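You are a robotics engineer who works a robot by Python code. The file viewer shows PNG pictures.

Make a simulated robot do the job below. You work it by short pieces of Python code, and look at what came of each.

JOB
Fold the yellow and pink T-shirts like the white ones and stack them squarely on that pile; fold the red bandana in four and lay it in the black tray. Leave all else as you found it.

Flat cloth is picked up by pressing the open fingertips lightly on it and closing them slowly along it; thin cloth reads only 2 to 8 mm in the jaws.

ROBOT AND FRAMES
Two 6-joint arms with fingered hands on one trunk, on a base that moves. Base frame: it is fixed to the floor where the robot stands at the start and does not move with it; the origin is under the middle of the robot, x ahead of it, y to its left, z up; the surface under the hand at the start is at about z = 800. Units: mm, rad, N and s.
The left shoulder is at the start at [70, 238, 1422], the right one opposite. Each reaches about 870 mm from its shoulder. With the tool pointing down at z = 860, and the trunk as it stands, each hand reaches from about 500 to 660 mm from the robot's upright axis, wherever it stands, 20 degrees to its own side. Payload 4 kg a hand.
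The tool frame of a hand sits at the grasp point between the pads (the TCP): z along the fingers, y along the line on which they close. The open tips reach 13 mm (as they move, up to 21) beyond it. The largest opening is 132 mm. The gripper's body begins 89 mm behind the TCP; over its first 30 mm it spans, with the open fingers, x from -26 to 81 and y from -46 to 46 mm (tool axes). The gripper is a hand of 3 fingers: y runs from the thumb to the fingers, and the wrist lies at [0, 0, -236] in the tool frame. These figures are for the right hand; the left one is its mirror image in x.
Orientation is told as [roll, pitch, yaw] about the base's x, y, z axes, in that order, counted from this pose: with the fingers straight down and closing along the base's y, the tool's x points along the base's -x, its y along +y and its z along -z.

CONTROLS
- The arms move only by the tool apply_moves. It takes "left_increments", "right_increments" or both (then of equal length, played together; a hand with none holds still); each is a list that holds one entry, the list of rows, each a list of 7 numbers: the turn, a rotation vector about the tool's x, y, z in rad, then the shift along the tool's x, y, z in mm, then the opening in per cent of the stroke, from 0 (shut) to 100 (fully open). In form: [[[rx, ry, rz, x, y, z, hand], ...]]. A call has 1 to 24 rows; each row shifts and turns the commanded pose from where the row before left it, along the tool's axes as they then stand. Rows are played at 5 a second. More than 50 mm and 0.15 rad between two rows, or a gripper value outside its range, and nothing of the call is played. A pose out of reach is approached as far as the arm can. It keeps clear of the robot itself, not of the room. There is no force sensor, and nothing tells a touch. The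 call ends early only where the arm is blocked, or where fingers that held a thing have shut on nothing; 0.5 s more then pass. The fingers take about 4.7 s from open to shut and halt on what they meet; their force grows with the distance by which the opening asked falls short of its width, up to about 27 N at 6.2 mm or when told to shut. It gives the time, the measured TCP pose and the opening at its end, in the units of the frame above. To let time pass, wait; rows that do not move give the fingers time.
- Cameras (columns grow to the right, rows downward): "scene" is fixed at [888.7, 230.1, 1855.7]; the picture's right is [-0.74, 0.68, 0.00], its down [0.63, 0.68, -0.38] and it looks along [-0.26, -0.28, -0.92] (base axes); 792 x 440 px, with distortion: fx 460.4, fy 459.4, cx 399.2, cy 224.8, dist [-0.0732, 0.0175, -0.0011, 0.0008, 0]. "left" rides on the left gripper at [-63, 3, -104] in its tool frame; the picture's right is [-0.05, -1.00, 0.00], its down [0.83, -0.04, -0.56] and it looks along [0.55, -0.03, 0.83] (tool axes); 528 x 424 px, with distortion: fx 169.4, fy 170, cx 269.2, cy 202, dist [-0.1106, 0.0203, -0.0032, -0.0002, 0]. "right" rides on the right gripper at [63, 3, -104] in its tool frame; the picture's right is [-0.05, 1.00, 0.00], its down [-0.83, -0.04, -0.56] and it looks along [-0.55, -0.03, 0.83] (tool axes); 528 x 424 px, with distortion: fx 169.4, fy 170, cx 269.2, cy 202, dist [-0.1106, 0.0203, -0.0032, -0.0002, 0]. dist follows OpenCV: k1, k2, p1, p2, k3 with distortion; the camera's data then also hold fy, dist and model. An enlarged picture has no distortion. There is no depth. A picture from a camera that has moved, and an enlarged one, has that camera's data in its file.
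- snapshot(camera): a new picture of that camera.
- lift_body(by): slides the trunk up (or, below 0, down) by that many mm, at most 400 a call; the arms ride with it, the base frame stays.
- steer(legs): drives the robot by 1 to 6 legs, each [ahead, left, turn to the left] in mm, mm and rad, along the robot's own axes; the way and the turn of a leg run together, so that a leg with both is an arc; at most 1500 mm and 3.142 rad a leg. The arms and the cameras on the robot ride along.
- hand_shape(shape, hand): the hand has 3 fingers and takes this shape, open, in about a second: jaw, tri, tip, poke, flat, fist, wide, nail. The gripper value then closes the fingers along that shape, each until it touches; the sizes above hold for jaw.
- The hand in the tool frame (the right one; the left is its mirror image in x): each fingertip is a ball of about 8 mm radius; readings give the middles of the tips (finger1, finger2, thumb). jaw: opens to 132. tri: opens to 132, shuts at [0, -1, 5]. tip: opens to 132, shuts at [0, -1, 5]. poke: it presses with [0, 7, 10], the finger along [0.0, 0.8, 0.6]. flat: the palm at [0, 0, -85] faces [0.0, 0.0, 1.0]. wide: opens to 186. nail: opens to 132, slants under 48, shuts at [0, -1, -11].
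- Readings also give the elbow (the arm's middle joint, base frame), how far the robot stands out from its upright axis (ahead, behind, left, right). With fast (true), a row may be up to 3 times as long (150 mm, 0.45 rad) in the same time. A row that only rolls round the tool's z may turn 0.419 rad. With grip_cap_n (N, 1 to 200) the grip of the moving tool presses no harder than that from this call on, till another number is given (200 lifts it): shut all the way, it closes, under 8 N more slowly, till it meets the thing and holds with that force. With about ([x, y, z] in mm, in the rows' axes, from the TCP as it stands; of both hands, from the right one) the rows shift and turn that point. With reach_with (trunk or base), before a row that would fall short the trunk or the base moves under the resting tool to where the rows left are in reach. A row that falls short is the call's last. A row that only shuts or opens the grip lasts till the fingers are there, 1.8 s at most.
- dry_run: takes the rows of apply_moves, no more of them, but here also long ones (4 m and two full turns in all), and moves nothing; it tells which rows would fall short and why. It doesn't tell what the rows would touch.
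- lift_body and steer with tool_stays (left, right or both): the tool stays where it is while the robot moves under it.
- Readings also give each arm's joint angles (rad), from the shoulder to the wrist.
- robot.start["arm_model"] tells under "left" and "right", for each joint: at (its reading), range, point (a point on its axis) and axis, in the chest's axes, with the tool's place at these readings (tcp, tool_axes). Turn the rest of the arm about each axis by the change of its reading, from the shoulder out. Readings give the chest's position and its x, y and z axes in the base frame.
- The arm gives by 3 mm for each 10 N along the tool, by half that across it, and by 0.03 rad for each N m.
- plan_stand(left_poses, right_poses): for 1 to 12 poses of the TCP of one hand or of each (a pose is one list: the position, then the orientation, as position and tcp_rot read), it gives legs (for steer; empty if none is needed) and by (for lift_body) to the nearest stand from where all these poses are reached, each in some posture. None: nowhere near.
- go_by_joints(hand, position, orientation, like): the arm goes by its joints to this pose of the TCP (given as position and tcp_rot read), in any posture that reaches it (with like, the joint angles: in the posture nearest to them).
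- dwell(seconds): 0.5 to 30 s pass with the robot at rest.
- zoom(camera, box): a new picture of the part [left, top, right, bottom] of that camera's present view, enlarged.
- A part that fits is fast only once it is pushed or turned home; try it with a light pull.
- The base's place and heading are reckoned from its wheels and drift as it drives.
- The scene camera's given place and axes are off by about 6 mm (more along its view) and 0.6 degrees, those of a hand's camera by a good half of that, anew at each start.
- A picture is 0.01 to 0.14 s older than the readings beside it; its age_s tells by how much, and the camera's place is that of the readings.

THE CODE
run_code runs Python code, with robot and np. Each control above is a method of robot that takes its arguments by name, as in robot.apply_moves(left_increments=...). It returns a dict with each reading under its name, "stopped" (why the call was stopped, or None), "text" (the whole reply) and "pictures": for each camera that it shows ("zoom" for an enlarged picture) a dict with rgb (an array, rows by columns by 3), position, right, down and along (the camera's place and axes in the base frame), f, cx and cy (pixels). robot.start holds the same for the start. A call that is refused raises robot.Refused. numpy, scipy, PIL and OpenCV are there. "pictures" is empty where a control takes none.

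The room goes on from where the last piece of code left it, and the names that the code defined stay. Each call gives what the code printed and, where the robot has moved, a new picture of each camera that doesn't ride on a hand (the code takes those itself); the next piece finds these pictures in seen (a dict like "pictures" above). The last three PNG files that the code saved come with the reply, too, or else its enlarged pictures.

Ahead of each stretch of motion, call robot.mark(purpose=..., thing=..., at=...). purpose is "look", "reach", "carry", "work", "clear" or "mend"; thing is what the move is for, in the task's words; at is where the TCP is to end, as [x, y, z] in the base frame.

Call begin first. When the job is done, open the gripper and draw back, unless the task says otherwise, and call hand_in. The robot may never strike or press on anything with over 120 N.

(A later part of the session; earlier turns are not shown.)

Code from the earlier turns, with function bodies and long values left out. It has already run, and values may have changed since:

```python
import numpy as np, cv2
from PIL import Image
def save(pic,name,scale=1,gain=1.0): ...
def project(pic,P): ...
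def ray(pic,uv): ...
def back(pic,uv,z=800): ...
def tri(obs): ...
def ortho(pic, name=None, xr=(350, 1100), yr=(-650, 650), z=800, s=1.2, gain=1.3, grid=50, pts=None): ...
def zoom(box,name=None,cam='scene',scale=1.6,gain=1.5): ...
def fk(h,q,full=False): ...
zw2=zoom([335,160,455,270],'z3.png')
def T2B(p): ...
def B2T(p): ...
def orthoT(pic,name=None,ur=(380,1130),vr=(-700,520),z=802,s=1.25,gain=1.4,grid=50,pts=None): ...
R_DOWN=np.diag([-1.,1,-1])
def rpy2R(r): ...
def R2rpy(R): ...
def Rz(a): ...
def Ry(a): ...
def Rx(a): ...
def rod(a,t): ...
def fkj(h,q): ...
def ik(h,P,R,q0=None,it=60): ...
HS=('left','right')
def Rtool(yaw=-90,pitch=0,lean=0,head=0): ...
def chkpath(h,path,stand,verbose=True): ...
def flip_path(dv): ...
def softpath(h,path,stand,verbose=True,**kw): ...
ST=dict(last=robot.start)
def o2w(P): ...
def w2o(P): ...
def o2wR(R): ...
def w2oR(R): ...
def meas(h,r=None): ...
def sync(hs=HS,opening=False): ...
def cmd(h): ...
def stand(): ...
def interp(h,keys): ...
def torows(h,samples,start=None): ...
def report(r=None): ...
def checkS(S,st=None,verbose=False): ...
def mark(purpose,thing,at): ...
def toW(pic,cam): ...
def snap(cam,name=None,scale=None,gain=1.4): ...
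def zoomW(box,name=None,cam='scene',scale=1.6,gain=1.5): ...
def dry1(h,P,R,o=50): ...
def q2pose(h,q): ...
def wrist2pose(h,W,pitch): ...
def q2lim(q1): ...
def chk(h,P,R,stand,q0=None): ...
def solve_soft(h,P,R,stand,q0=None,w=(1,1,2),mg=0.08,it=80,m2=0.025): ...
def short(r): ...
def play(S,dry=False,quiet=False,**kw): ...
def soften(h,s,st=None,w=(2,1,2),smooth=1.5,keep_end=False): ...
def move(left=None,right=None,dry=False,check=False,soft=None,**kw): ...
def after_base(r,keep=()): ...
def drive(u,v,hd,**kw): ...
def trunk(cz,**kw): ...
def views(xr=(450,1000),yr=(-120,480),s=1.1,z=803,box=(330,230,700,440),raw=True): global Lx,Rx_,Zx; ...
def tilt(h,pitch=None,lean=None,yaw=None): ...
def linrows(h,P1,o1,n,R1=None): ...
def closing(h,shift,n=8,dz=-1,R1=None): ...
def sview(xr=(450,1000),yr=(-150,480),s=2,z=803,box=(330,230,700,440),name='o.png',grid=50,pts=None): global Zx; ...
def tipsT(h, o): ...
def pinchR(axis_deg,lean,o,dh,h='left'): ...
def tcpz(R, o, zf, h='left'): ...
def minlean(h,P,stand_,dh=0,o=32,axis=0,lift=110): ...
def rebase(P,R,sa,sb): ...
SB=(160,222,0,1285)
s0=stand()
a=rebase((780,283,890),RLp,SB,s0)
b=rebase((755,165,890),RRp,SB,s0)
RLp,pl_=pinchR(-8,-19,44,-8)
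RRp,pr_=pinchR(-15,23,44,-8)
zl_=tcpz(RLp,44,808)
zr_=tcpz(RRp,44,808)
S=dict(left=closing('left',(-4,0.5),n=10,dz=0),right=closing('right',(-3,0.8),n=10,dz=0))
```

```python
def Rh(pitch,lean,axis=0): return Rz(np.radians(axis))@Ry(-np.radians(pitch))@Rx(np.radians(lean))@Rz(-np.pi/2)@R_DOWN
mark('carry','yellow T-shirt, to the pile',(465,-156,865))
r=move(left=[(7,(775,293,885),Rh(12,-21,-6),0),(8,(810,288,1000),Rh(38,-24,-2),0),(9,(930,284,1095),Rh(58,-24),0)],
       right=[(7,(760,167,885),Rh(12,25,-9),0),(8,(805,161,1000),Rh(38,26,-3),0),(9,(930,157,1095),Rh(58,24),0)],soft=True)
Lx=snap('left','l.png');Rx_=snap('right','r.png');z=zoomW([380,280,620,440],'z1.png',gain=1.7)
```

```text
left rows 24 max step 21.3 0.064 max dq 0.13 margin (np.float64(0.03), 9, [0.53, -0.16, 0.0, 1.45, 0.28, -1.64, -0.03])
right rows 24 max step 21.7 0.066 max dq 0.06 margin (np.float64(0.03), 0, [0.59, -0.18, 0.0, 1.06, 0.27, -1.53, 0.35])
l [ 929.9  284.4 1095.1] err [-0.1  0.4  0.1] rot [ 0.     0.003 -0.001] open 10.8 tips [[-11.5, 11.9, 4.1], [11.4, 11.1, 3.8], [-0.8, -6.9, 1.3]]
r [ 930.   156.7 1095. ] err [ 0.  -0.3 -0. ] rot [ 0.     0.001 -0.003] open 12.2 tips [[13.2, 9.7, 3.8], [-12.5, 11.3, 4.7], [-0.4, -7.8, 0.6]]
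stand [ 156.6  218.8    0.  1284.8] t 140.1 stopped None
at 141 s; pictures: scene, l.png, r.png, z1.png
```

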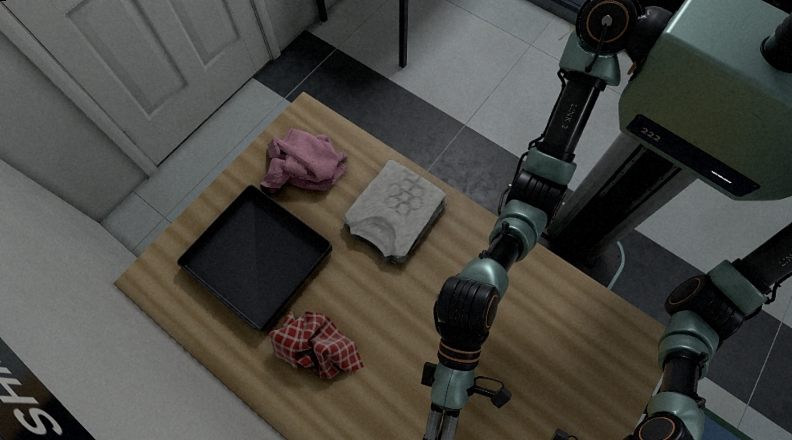

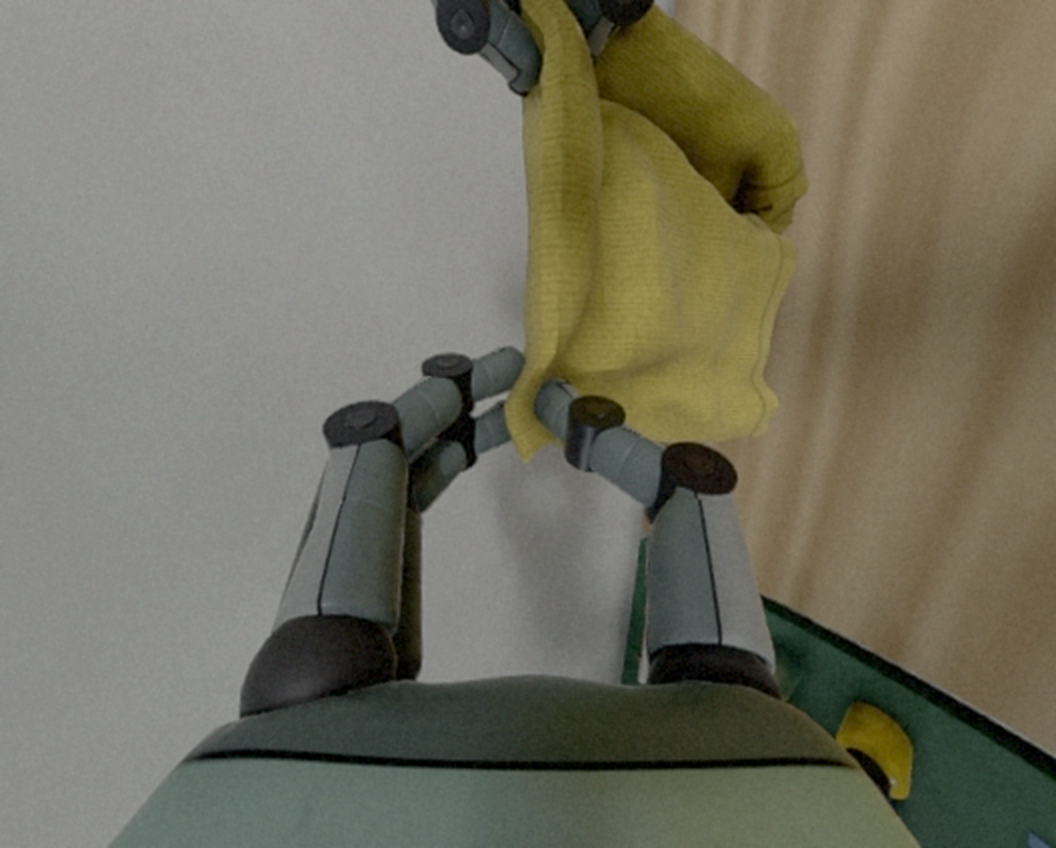

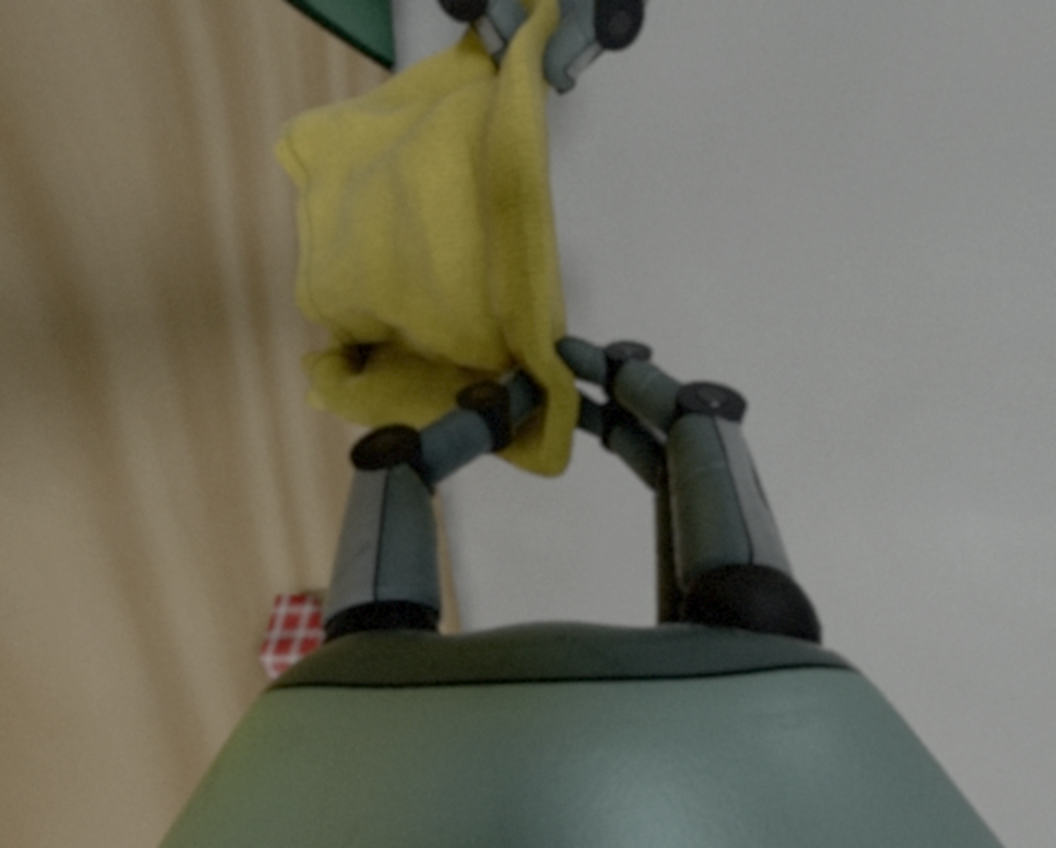

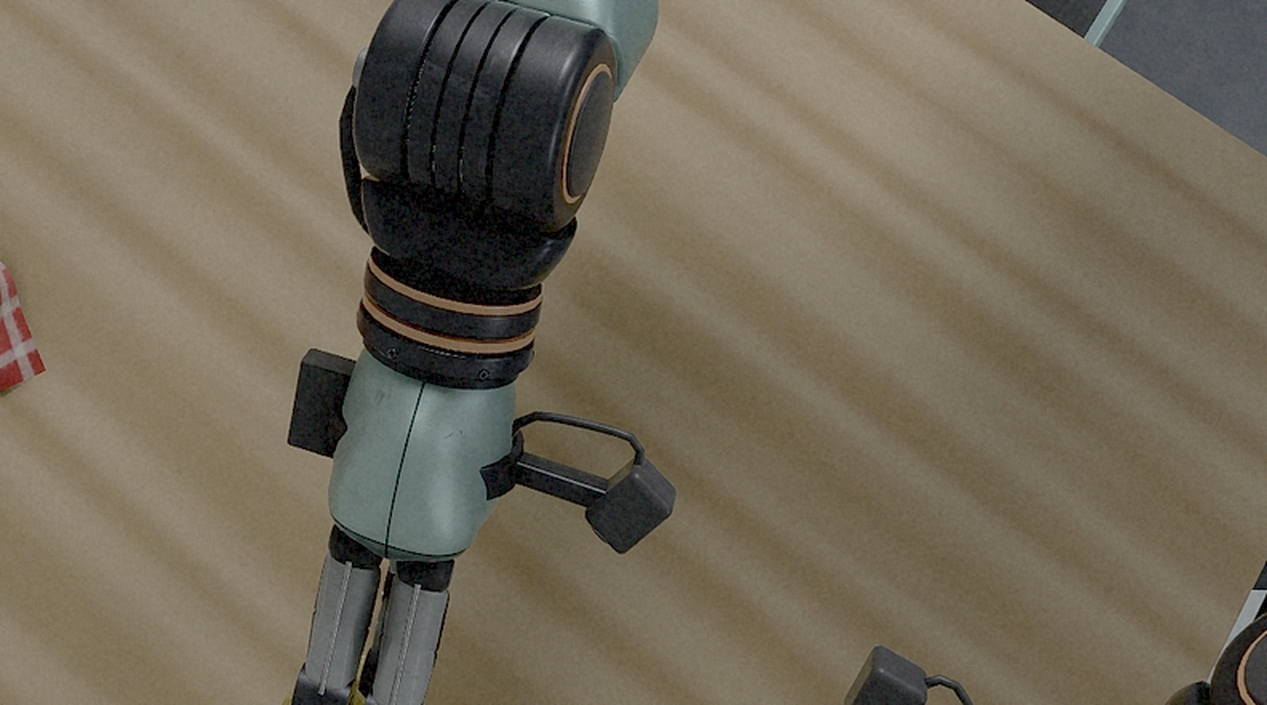

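```python
r=drive(-125,-214,0)
Lx=snap('left','l.png');Rx_=snap('right','r.png');Zx=zoomW([290,120,480,290],'z1.png',gain=1.7)
```

```text
l [ 643.3 -153.4 1095.4] err [0. 0. 0.] rot [0. 0. 0.] open 10.8 tips [[-11.5, 11.9, 4.1], [11.4, 11.1, 3.8], [-0.8, -6.9, 1.3]]
r [ 645.4 -280.6 1095.4] err [0. 0. 0.] rot [0. 0. 0.] open 12.2 tips [[13.2, 9.7, 3.8], [-12.5, 11.3, 4.7], [-0.4, -7.8, 0.6]]
stand [-128.2 -226.6    0.3 1284.8] t 145.5 stopped None
at 147 s; pictures: scene, l.png, r.png, z1.png
```

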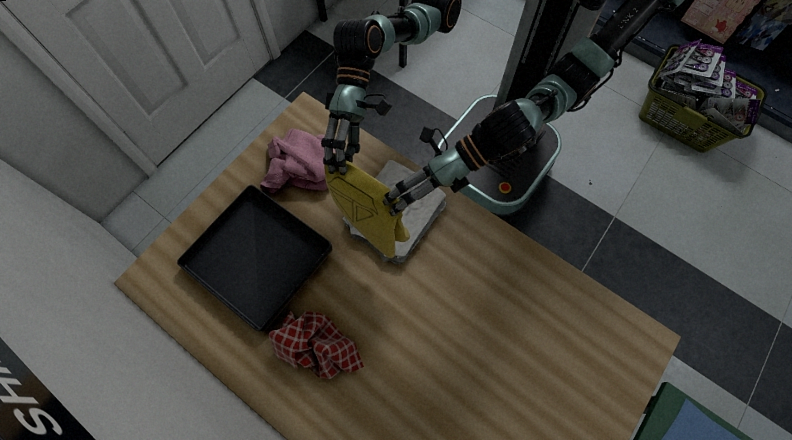

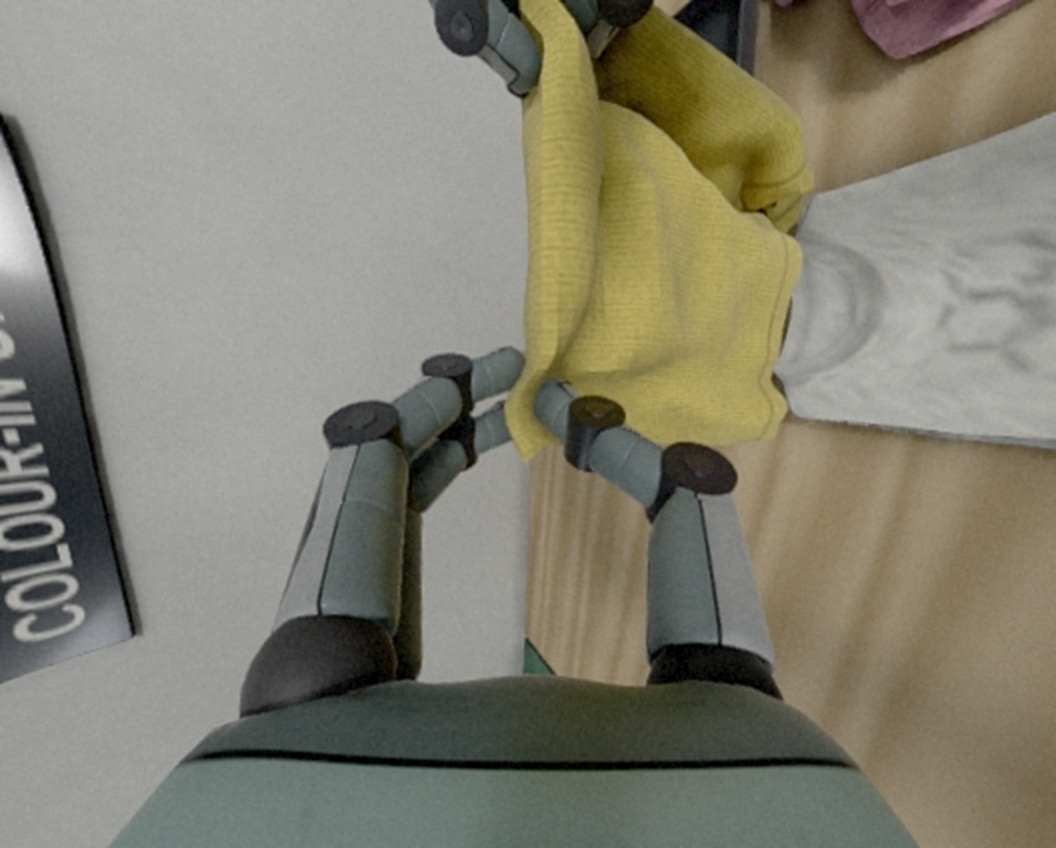

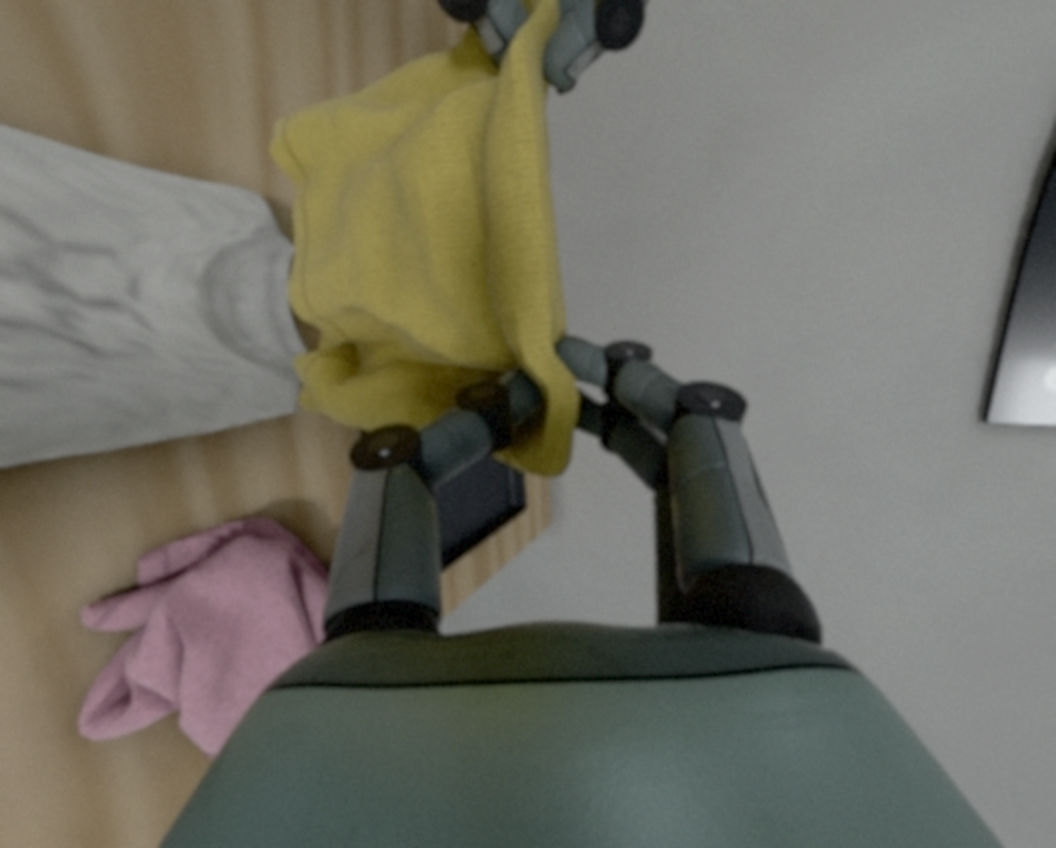

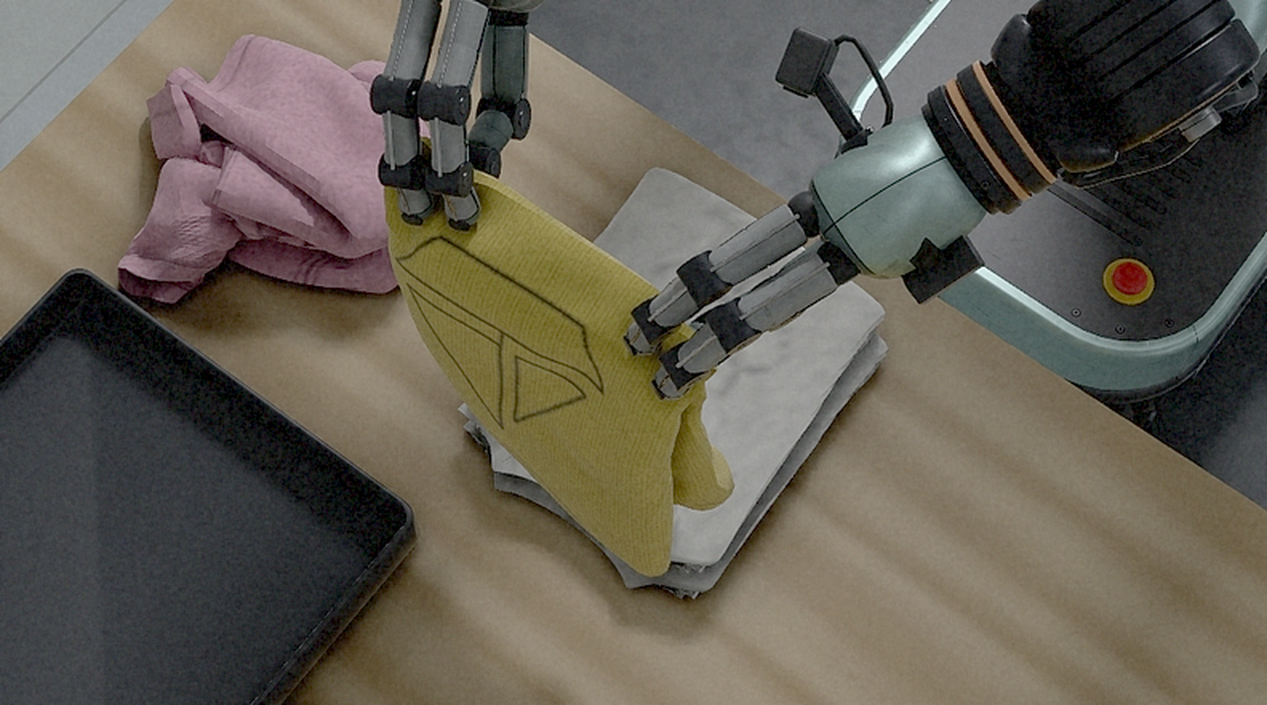

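```python
for nm,(a,b) in dict(hemL=([787,402],[272,152]),hemM=([802,255],[290,298]),hemR=([812,180],[299,362]),pileL=([793,416],[264,197]),pileR=([815,194],[297,413])).items():
    P,e=tri([(Lx,np.array(a)/2),(Rx_,np.array(b)/2)]); print(nm,np.round(P),e)
for h in HS:
    P,R=meas(h); print(np.round(1.6*project(Zx,P+np.array(ST['last'][h+'_fingertips'])@R.T)))
print(np.round(back(Zx,np.array([[657,168],[884,314],[722,560],[471,403]])/1.6,833)))
a=ortho(Lx,None,xr=(400,720),yr=(-380,-60),z=834,s=2,gain=1.3);b=ortho(Rx_,None,xr=(400,720),yr=(-380,-60),z=834,s=2,gain=1.3);c=ortho(toW(zw2,'scene'),None,xr=(400,720),yr=(-380,-60),z=834,s=2,gain=1.3)
Image.fromarray(np.hstack([a,b,c])).save('o.png')
z=zoomW([330,50,450,240],'z1.png',cam='left');z=zoomW([110,30,260,240],'z2.png',cam='right')
```

```text
hemL [ 622. -146.  933.] [array([-3.5, -0.6]), array([-4. , -1.1])]
hemM [ 623. -229.  940.] [array([-3.5, -0. ]), array([-3.4, -0.2])]
hemR [ 620. -265.  948.] [array([-4.5,  0.4]), array([-4.2,  0. ])]
pileL [ 657. -120.  805.] [array([-2.6, -0.6]), array([-2.9, -0.6])]
pileR [ 660. -311.  815.] [array([-2.6,  0.2]), array([-2.4,  0.2])]
[[638. 352.]
 [667. 396.]
 [670. 368.]]
[[459. 231.]
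 [406. 225.]
 [450. 221.]]
[[ 444. -317.  833.]
 [ 443. -146.  833.]
 [ 627. -131.  833.]
 [ 637. -308.  833.]]
at 148 s; pictures: o.png, z1.png, z2.png
```

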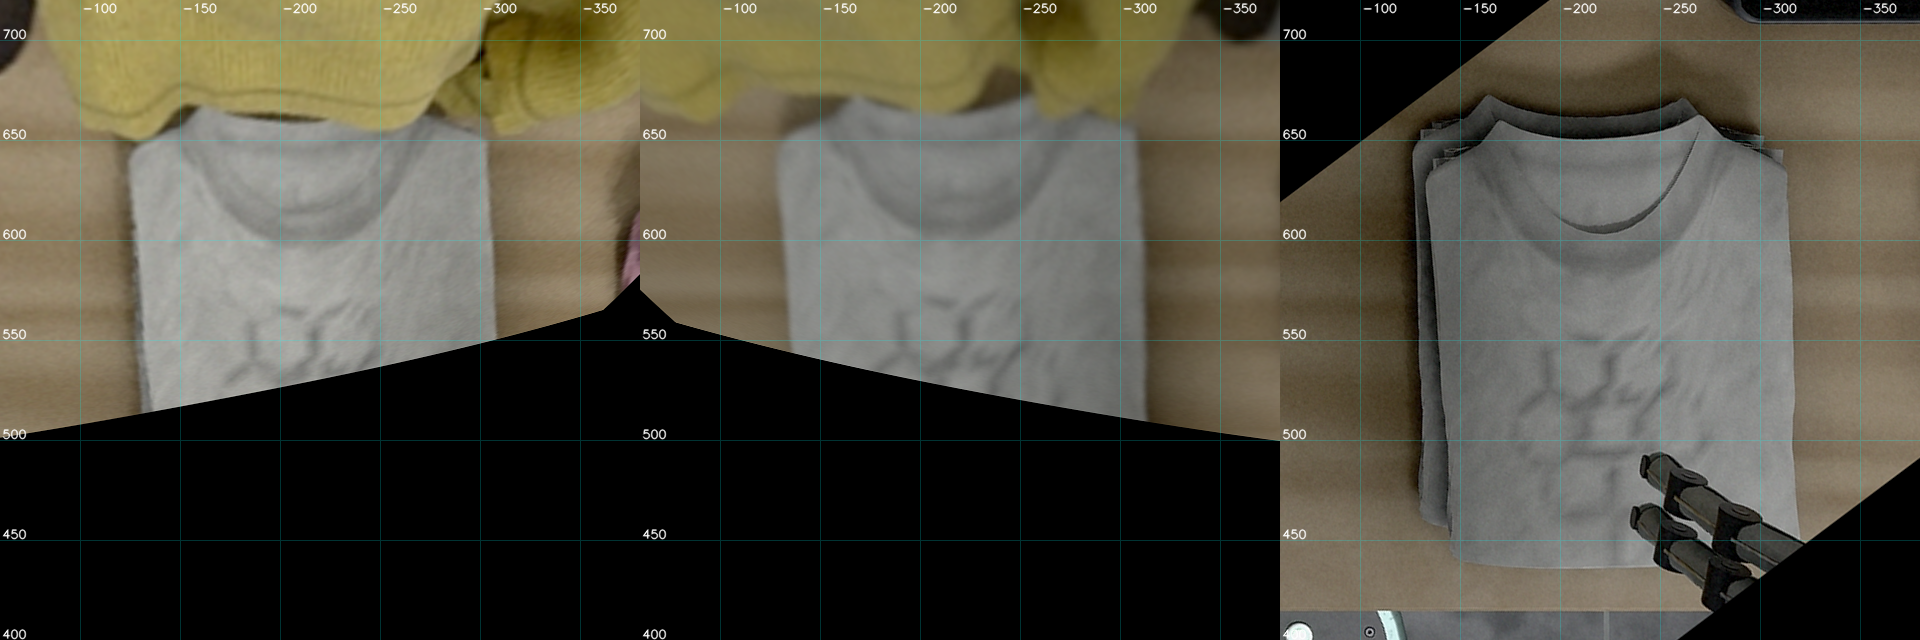

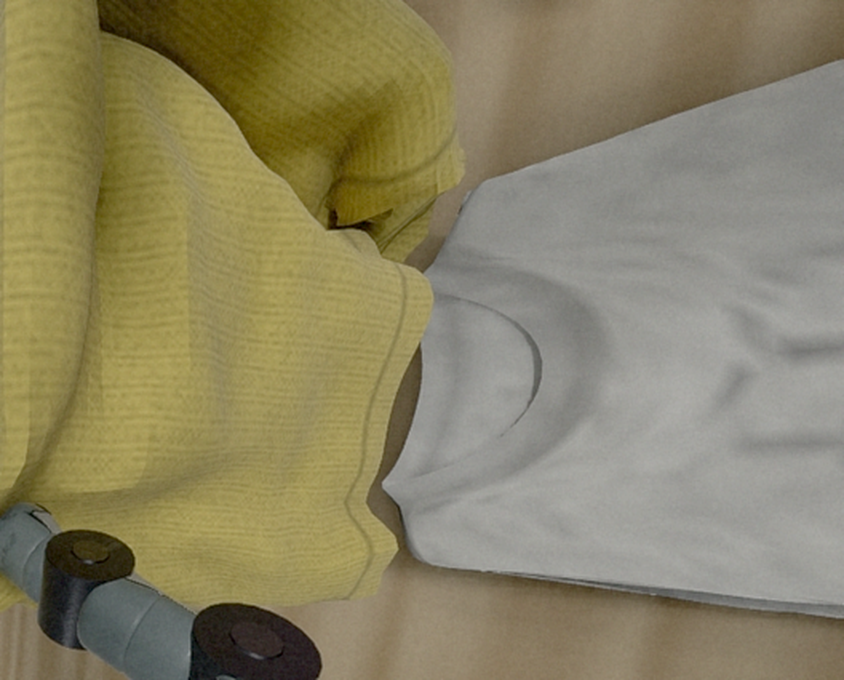

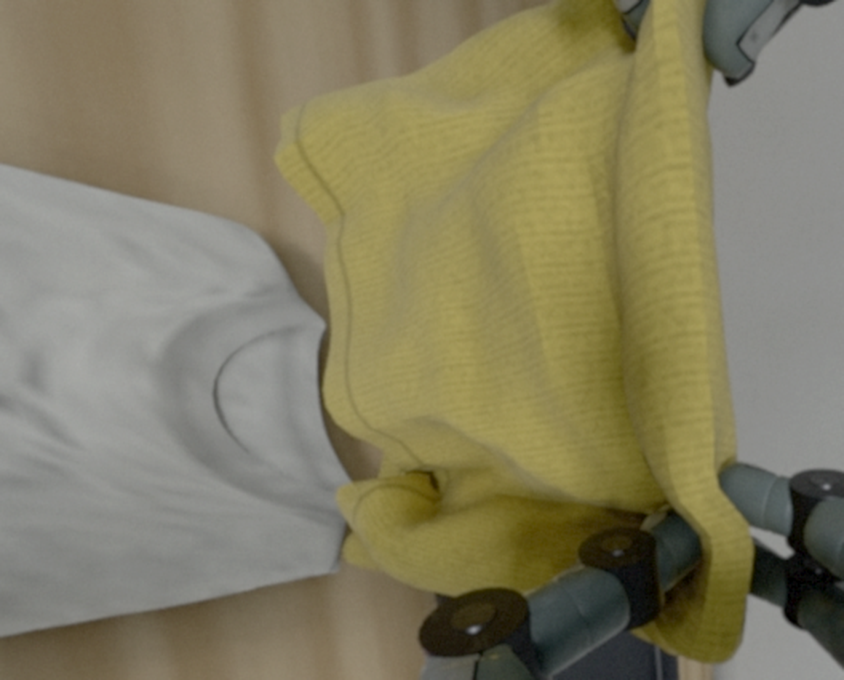

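```python
mark('mend','yellow T-shirt, lay face up to reset the fold',(470,100,838))
r=drive(-120,30,0)
s=stand(); vL=s[1]+64; vR=s[1]-63.5; print(cmd('left')[0],cmd('right')[0])
def laykeys(v0,v1,sg,u0,z0,u1,z1,p0=60,p1=45,l0=24,l1=27,n=(5,4,5,5,5)):
    ks=[(n[0],(u0,v0,z0),Rh(p0,sg*l0),0)]
    for nn,fu,fz in zip(n[1:],(0.2,0.5,0.78,1),(0.12,0.44,0.76,1)):
        ks.append((nn,(u0+(u1-u0)*fu,v0+(v1-v0)*fu,z0+(z1-z0)*fz),Rh(p0+(p1-p0)*fu,sg*(l0+(l1-l0)*fu)),0))
    return ks
r=move(left=laykeys(vL,vL,-1,712,1062,470,840),right=laykeys(vR,vR,1,712,1062,470,840),soft=True)
views(xr=(380,780),yr=(-150,220),s=1.6,z=815,box=(400,210,580,360))
```

```text
l [ 649.2  108.8 1095. ] err [0. 0. 0.] rot [0. 0. 0.] open 10.8 tips [[-11.5, 11.9, 4.1], [11.4, 11.1, 3.8], [-0.8, -6.9, 1.3]]
r [ 651.5  -18.6 1095.1] err [0. 0. 0.] rot [0. 0. 0.] open 12.2 tips [[13.2, 9.7, 3.8], [-12.5, 11.3, 4.7], [-0.4, -7.8, 0.6]]
stand [-119.6   33.8    0.8 1284.8] t 150.1 stopped None
[ 649.23449133  108.76831003 1095.        ] [ 651.49922589  -18.57010121 1095.1       ]
left rows 24 max step 21.8 0.03 max dq 0.12 margin (np.float64(0.03), 16, [0.36, -0.13, 0.0, 1.46, 0.55, -1.07, -0.37])
right rows 24 max step 21.8 0.025 max dq 0.11 margin (np.float64(0.03), 13, [0.45, -0.15, 0.0, 1.45, 0.39, -1.06, -0.26])
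l [469.5  97.2 839.9] err [-0.5 -0.7 -0.1] rot [-0.002  0.001 -0.   ] open 10.8 tips [[-12.1, 10.5, 4.1], [11.4, 11.1, 3.8], [-0.8, -6.9, 1.3]]
r [469.9 -29.6 839.6] err [-0.1  0.1 -0.4] rot [-0.002 -0.007  0.001] open 11.1 tips [[12.2, 10.0, 4.2], [-12.5, 11.3, 4.7], [-0.4, -7.8, 0.6]]
stand [-119.6   33.8    0.8 1284.8] t 155.8 stopped None
at 156 s; pictures: scene, l.png, z1.png, o.png
```

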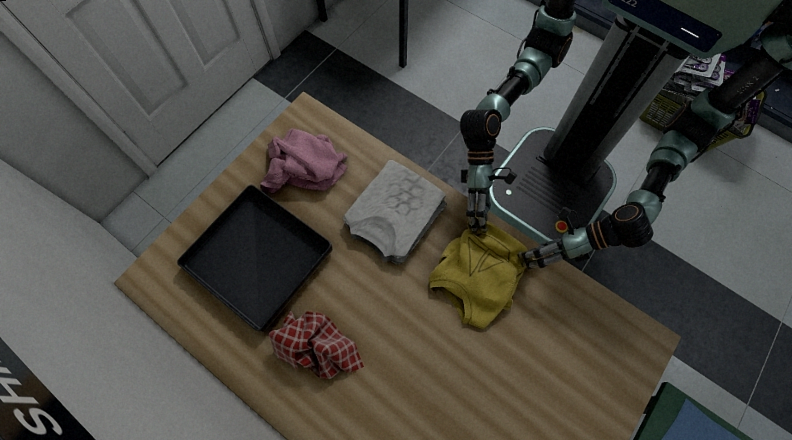

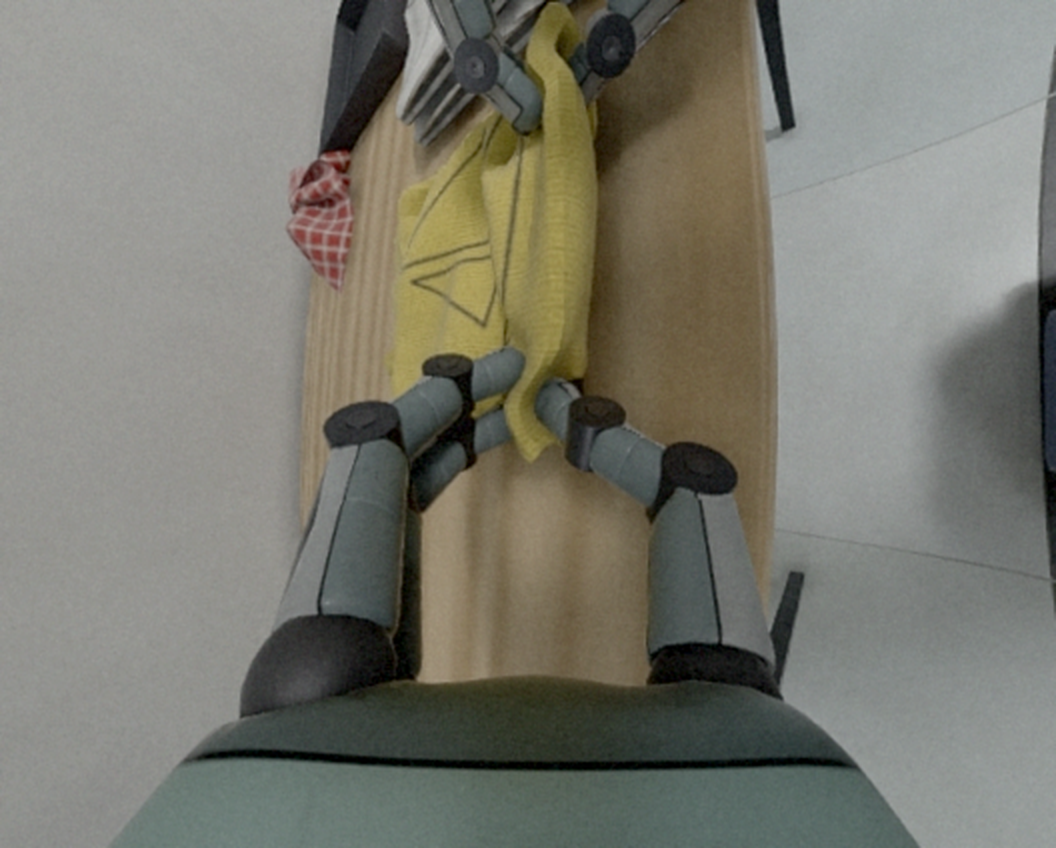

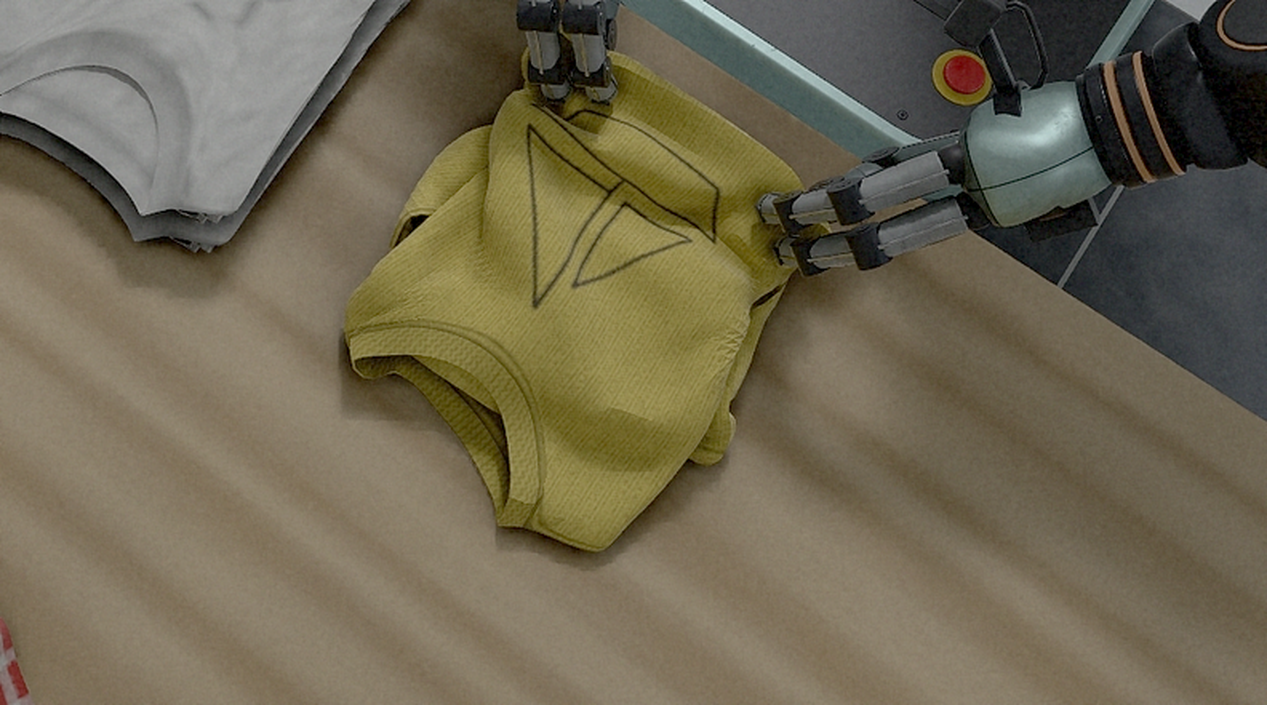

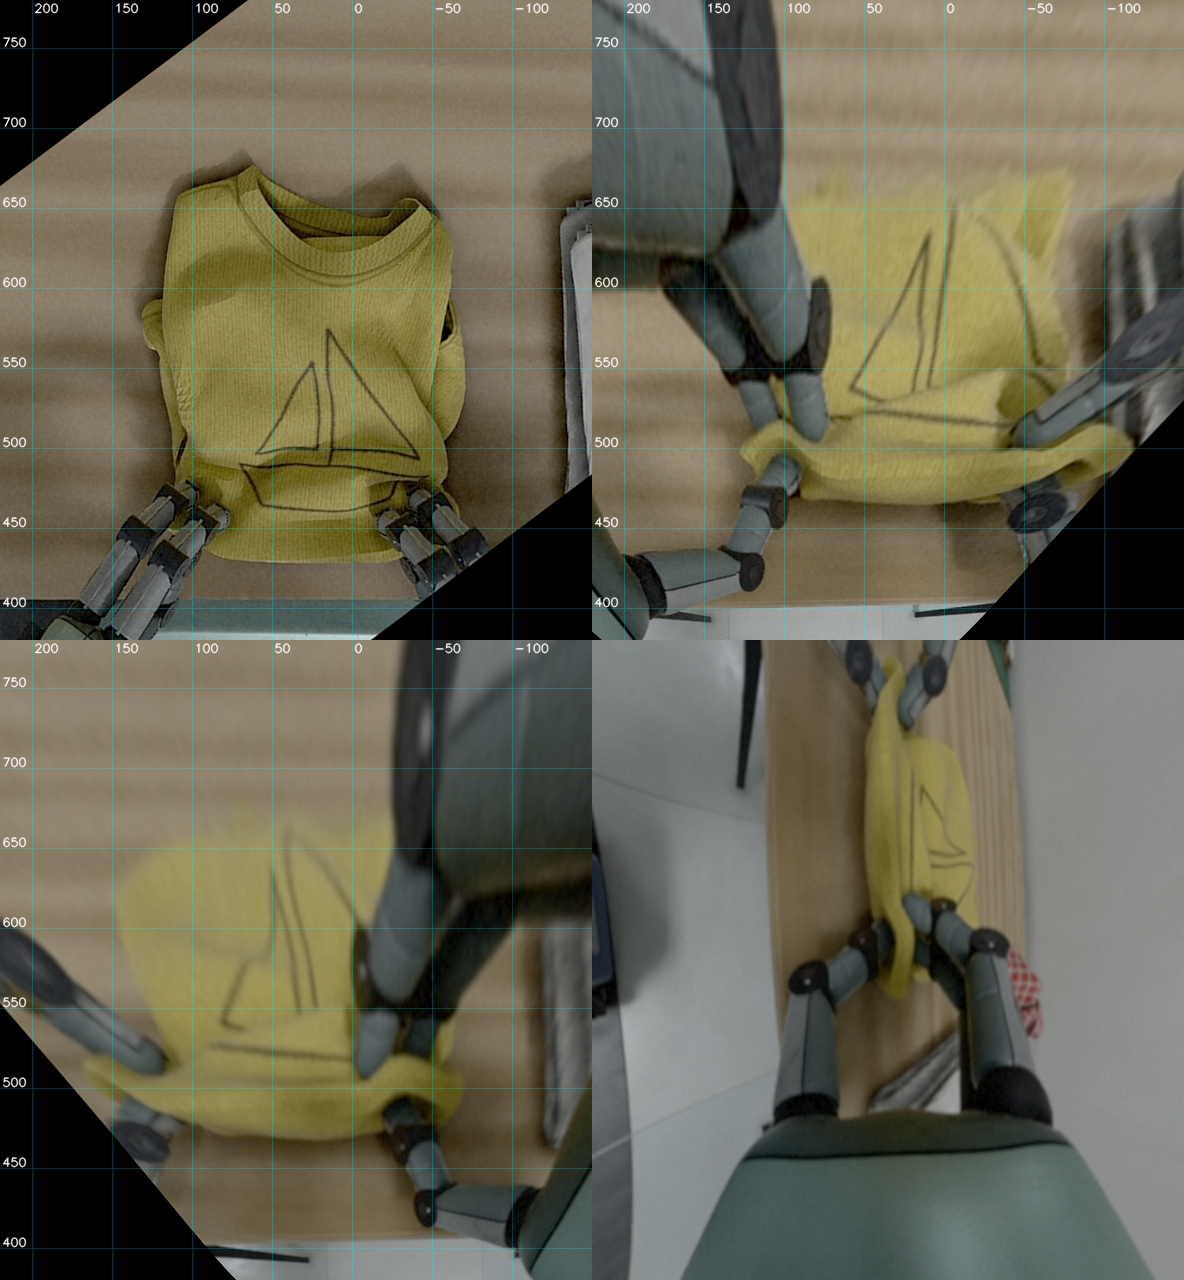

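```python
def retract(h,d,dz=0):
    P,R=cmd(h); return P-d*R[:,2]+[0,0,dz]
mark('clear','yellow T-shirt',retract('left',70))
kl=[(5,retract('left',3,2),None,20),(5,retract('left',45,2),None,30),(5,retract('left',55,50),Rh(30,-27),33)]
kr=[(5,retract('right',3,2),None,20),(5,retract('right',45,2),None,30),(5,retract('right',55,50),Rh(30,27),33)]
r=move(left=kl,right=kr,soft=True)
views(xr=(380,780),yr=(-150,220),s=1.6,z=815,box=(400,210,580,360))
```

```text
left rows 15 max step 13.6 0.081 max dq 0.12 margin (np.float64(0.03), 0, [0.12, -0.13, 0.0, 1.55, 0.61, -1.04, -0.44])
right rows 15 max step 13.7 0.078 max dq 0.12 margin (np.float64(0.03), 0, [0.09, -0.13, 0.0, 1.6, 0.54, -1.02, -0.38])
l [437.4 129.5 922.5] err [-0.7  0.2  0.6] rot [ 0.    -0.001  0.003] open 41.0 tips [[-12.0, 28.7, 6.7], [12.1, 28.8, 6.3], [-0.3, -31.0, 3.7]]
r [436.7 -58.6 923. ] err [-0.4  0.4  0. ] rot [0.001 0.002 0.002] open 41.3 tips [[12.4, 30.2, 4.6], [-12.5, 29.0, 6.1], [0.4, -29.2, 4.5]]
stand [-119.6   33.8    0.8 1284.8] t 159.7 stopped None
at 160 s; pictures: scene, l.png, z1.png, o.png
```

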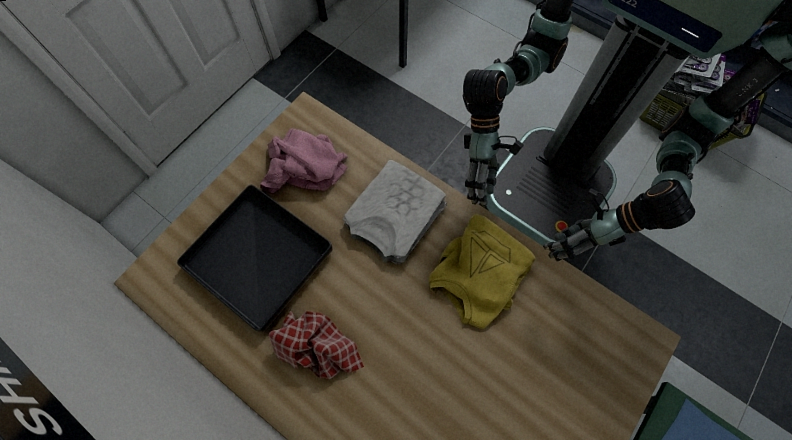

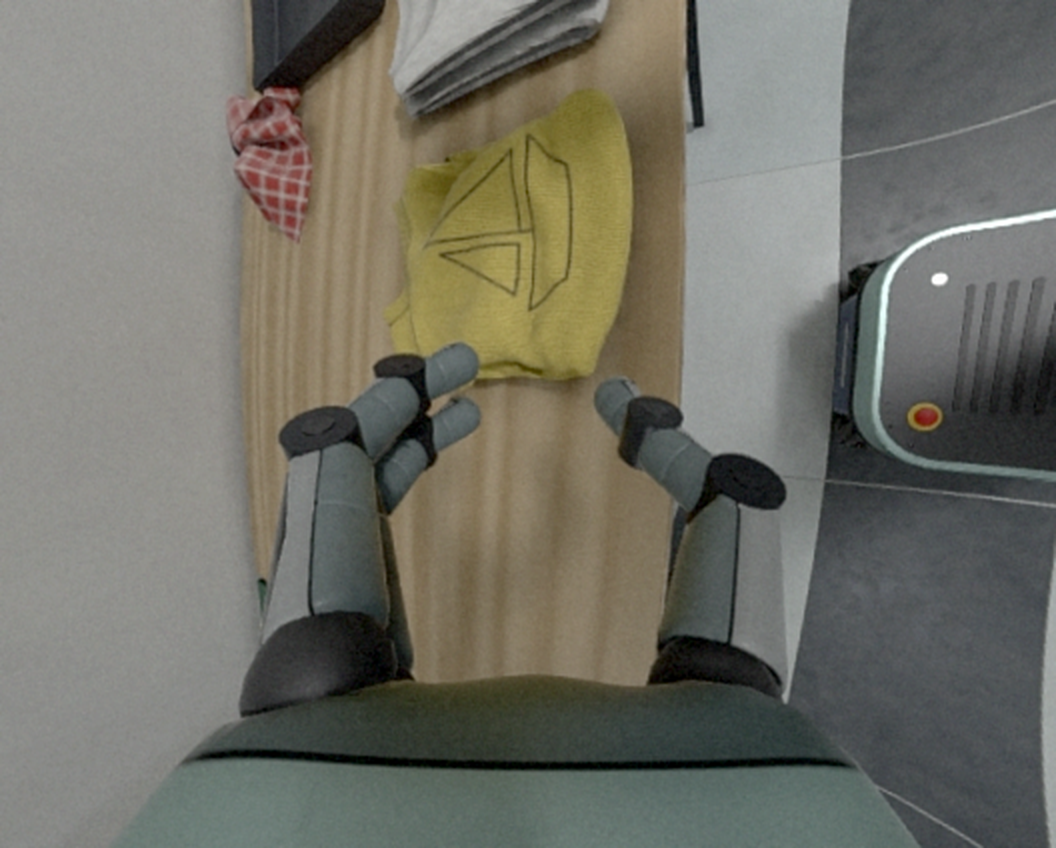

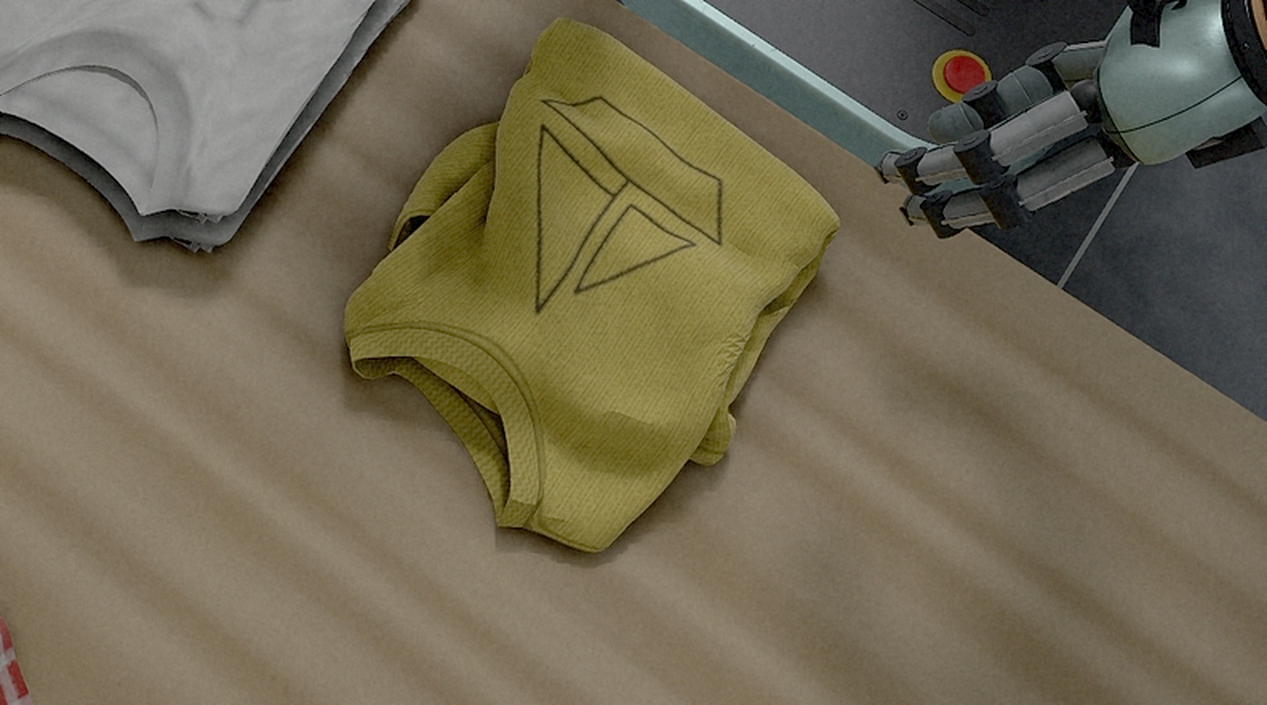

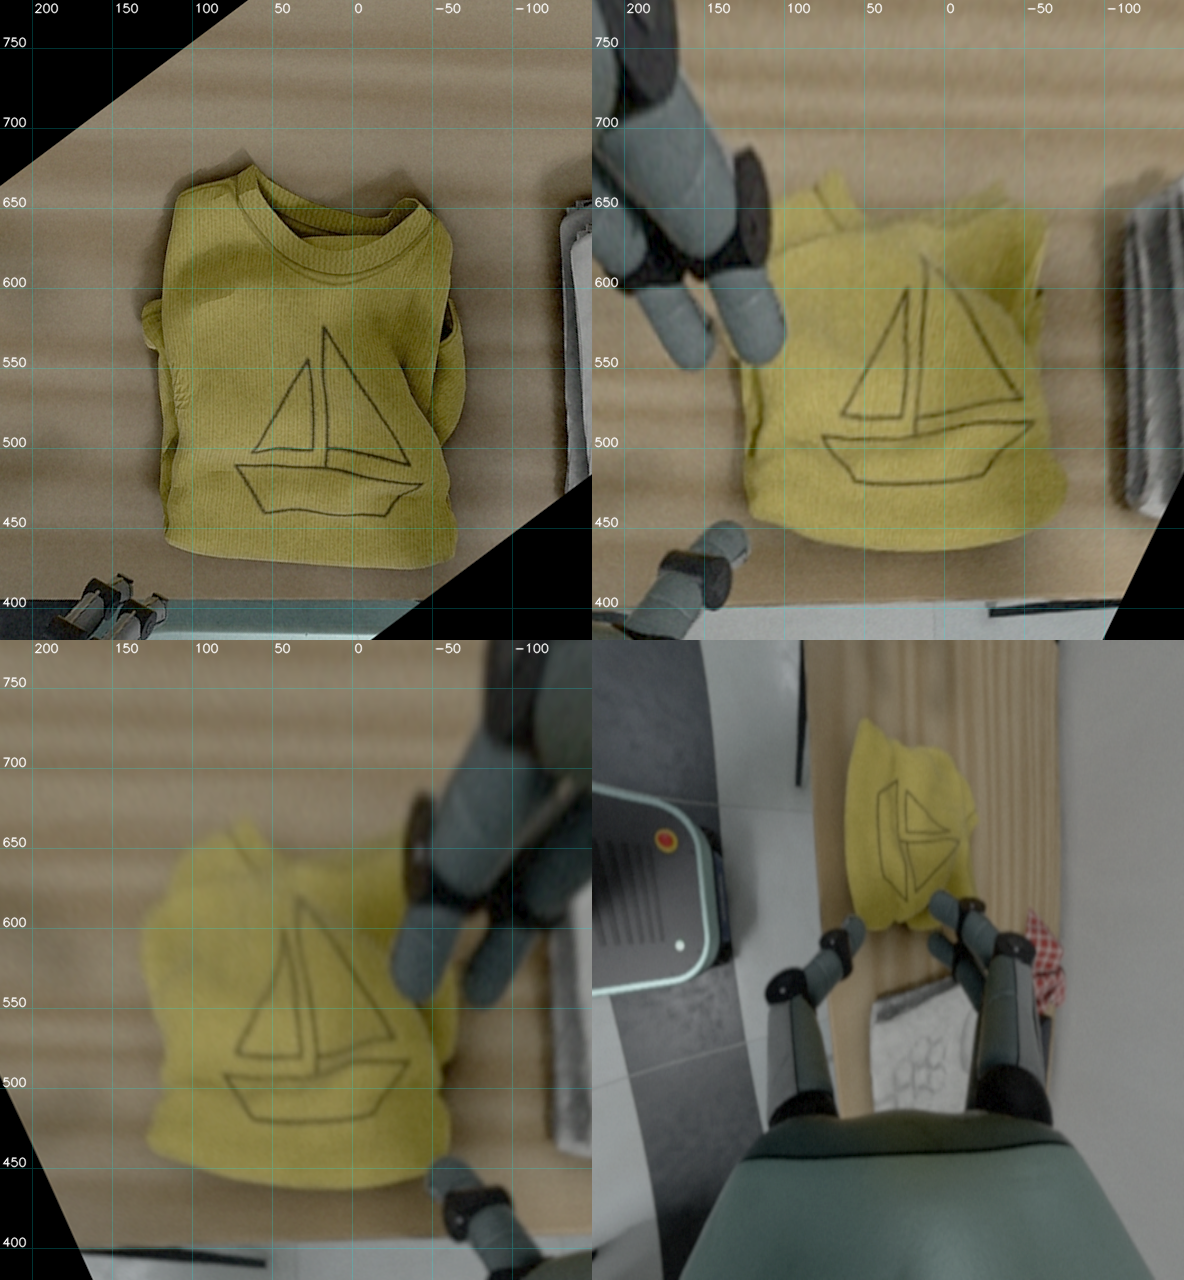

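```python
print(stand()); report()
s=snap('scene','s.png')
z=zoomW([250,60,620,340],'z.png','scene')
```

```text
(np.float64(-119.64003619831543), np.float64(33.83713549439098), np.float64(0.8021409131831533), 1284.8)
l [437.4 129.5 922.5] err [-0.7  0.2  0.6] rot [ 0.    -0.001  0.003] open 41.0 tips [[-12.0, 28.7, 6.7], [12.1, 28.8, 6.3], [-0.3, -31.0, 3.7]]
r [436.7 -58.6 923. ] err [-0.4  0.4  0. ] rot [0.001 0.002 0.002] open 41.3 tips [[12.4, 30.2, 4.6], [-12.5, 29.0, 6.1], [0.4, -29.2, 4.5]]
stand [-119.6   33.8    0.8 1284.8] t 159.7 stopped None
at 160 s; pictures: s.png, z.png
```

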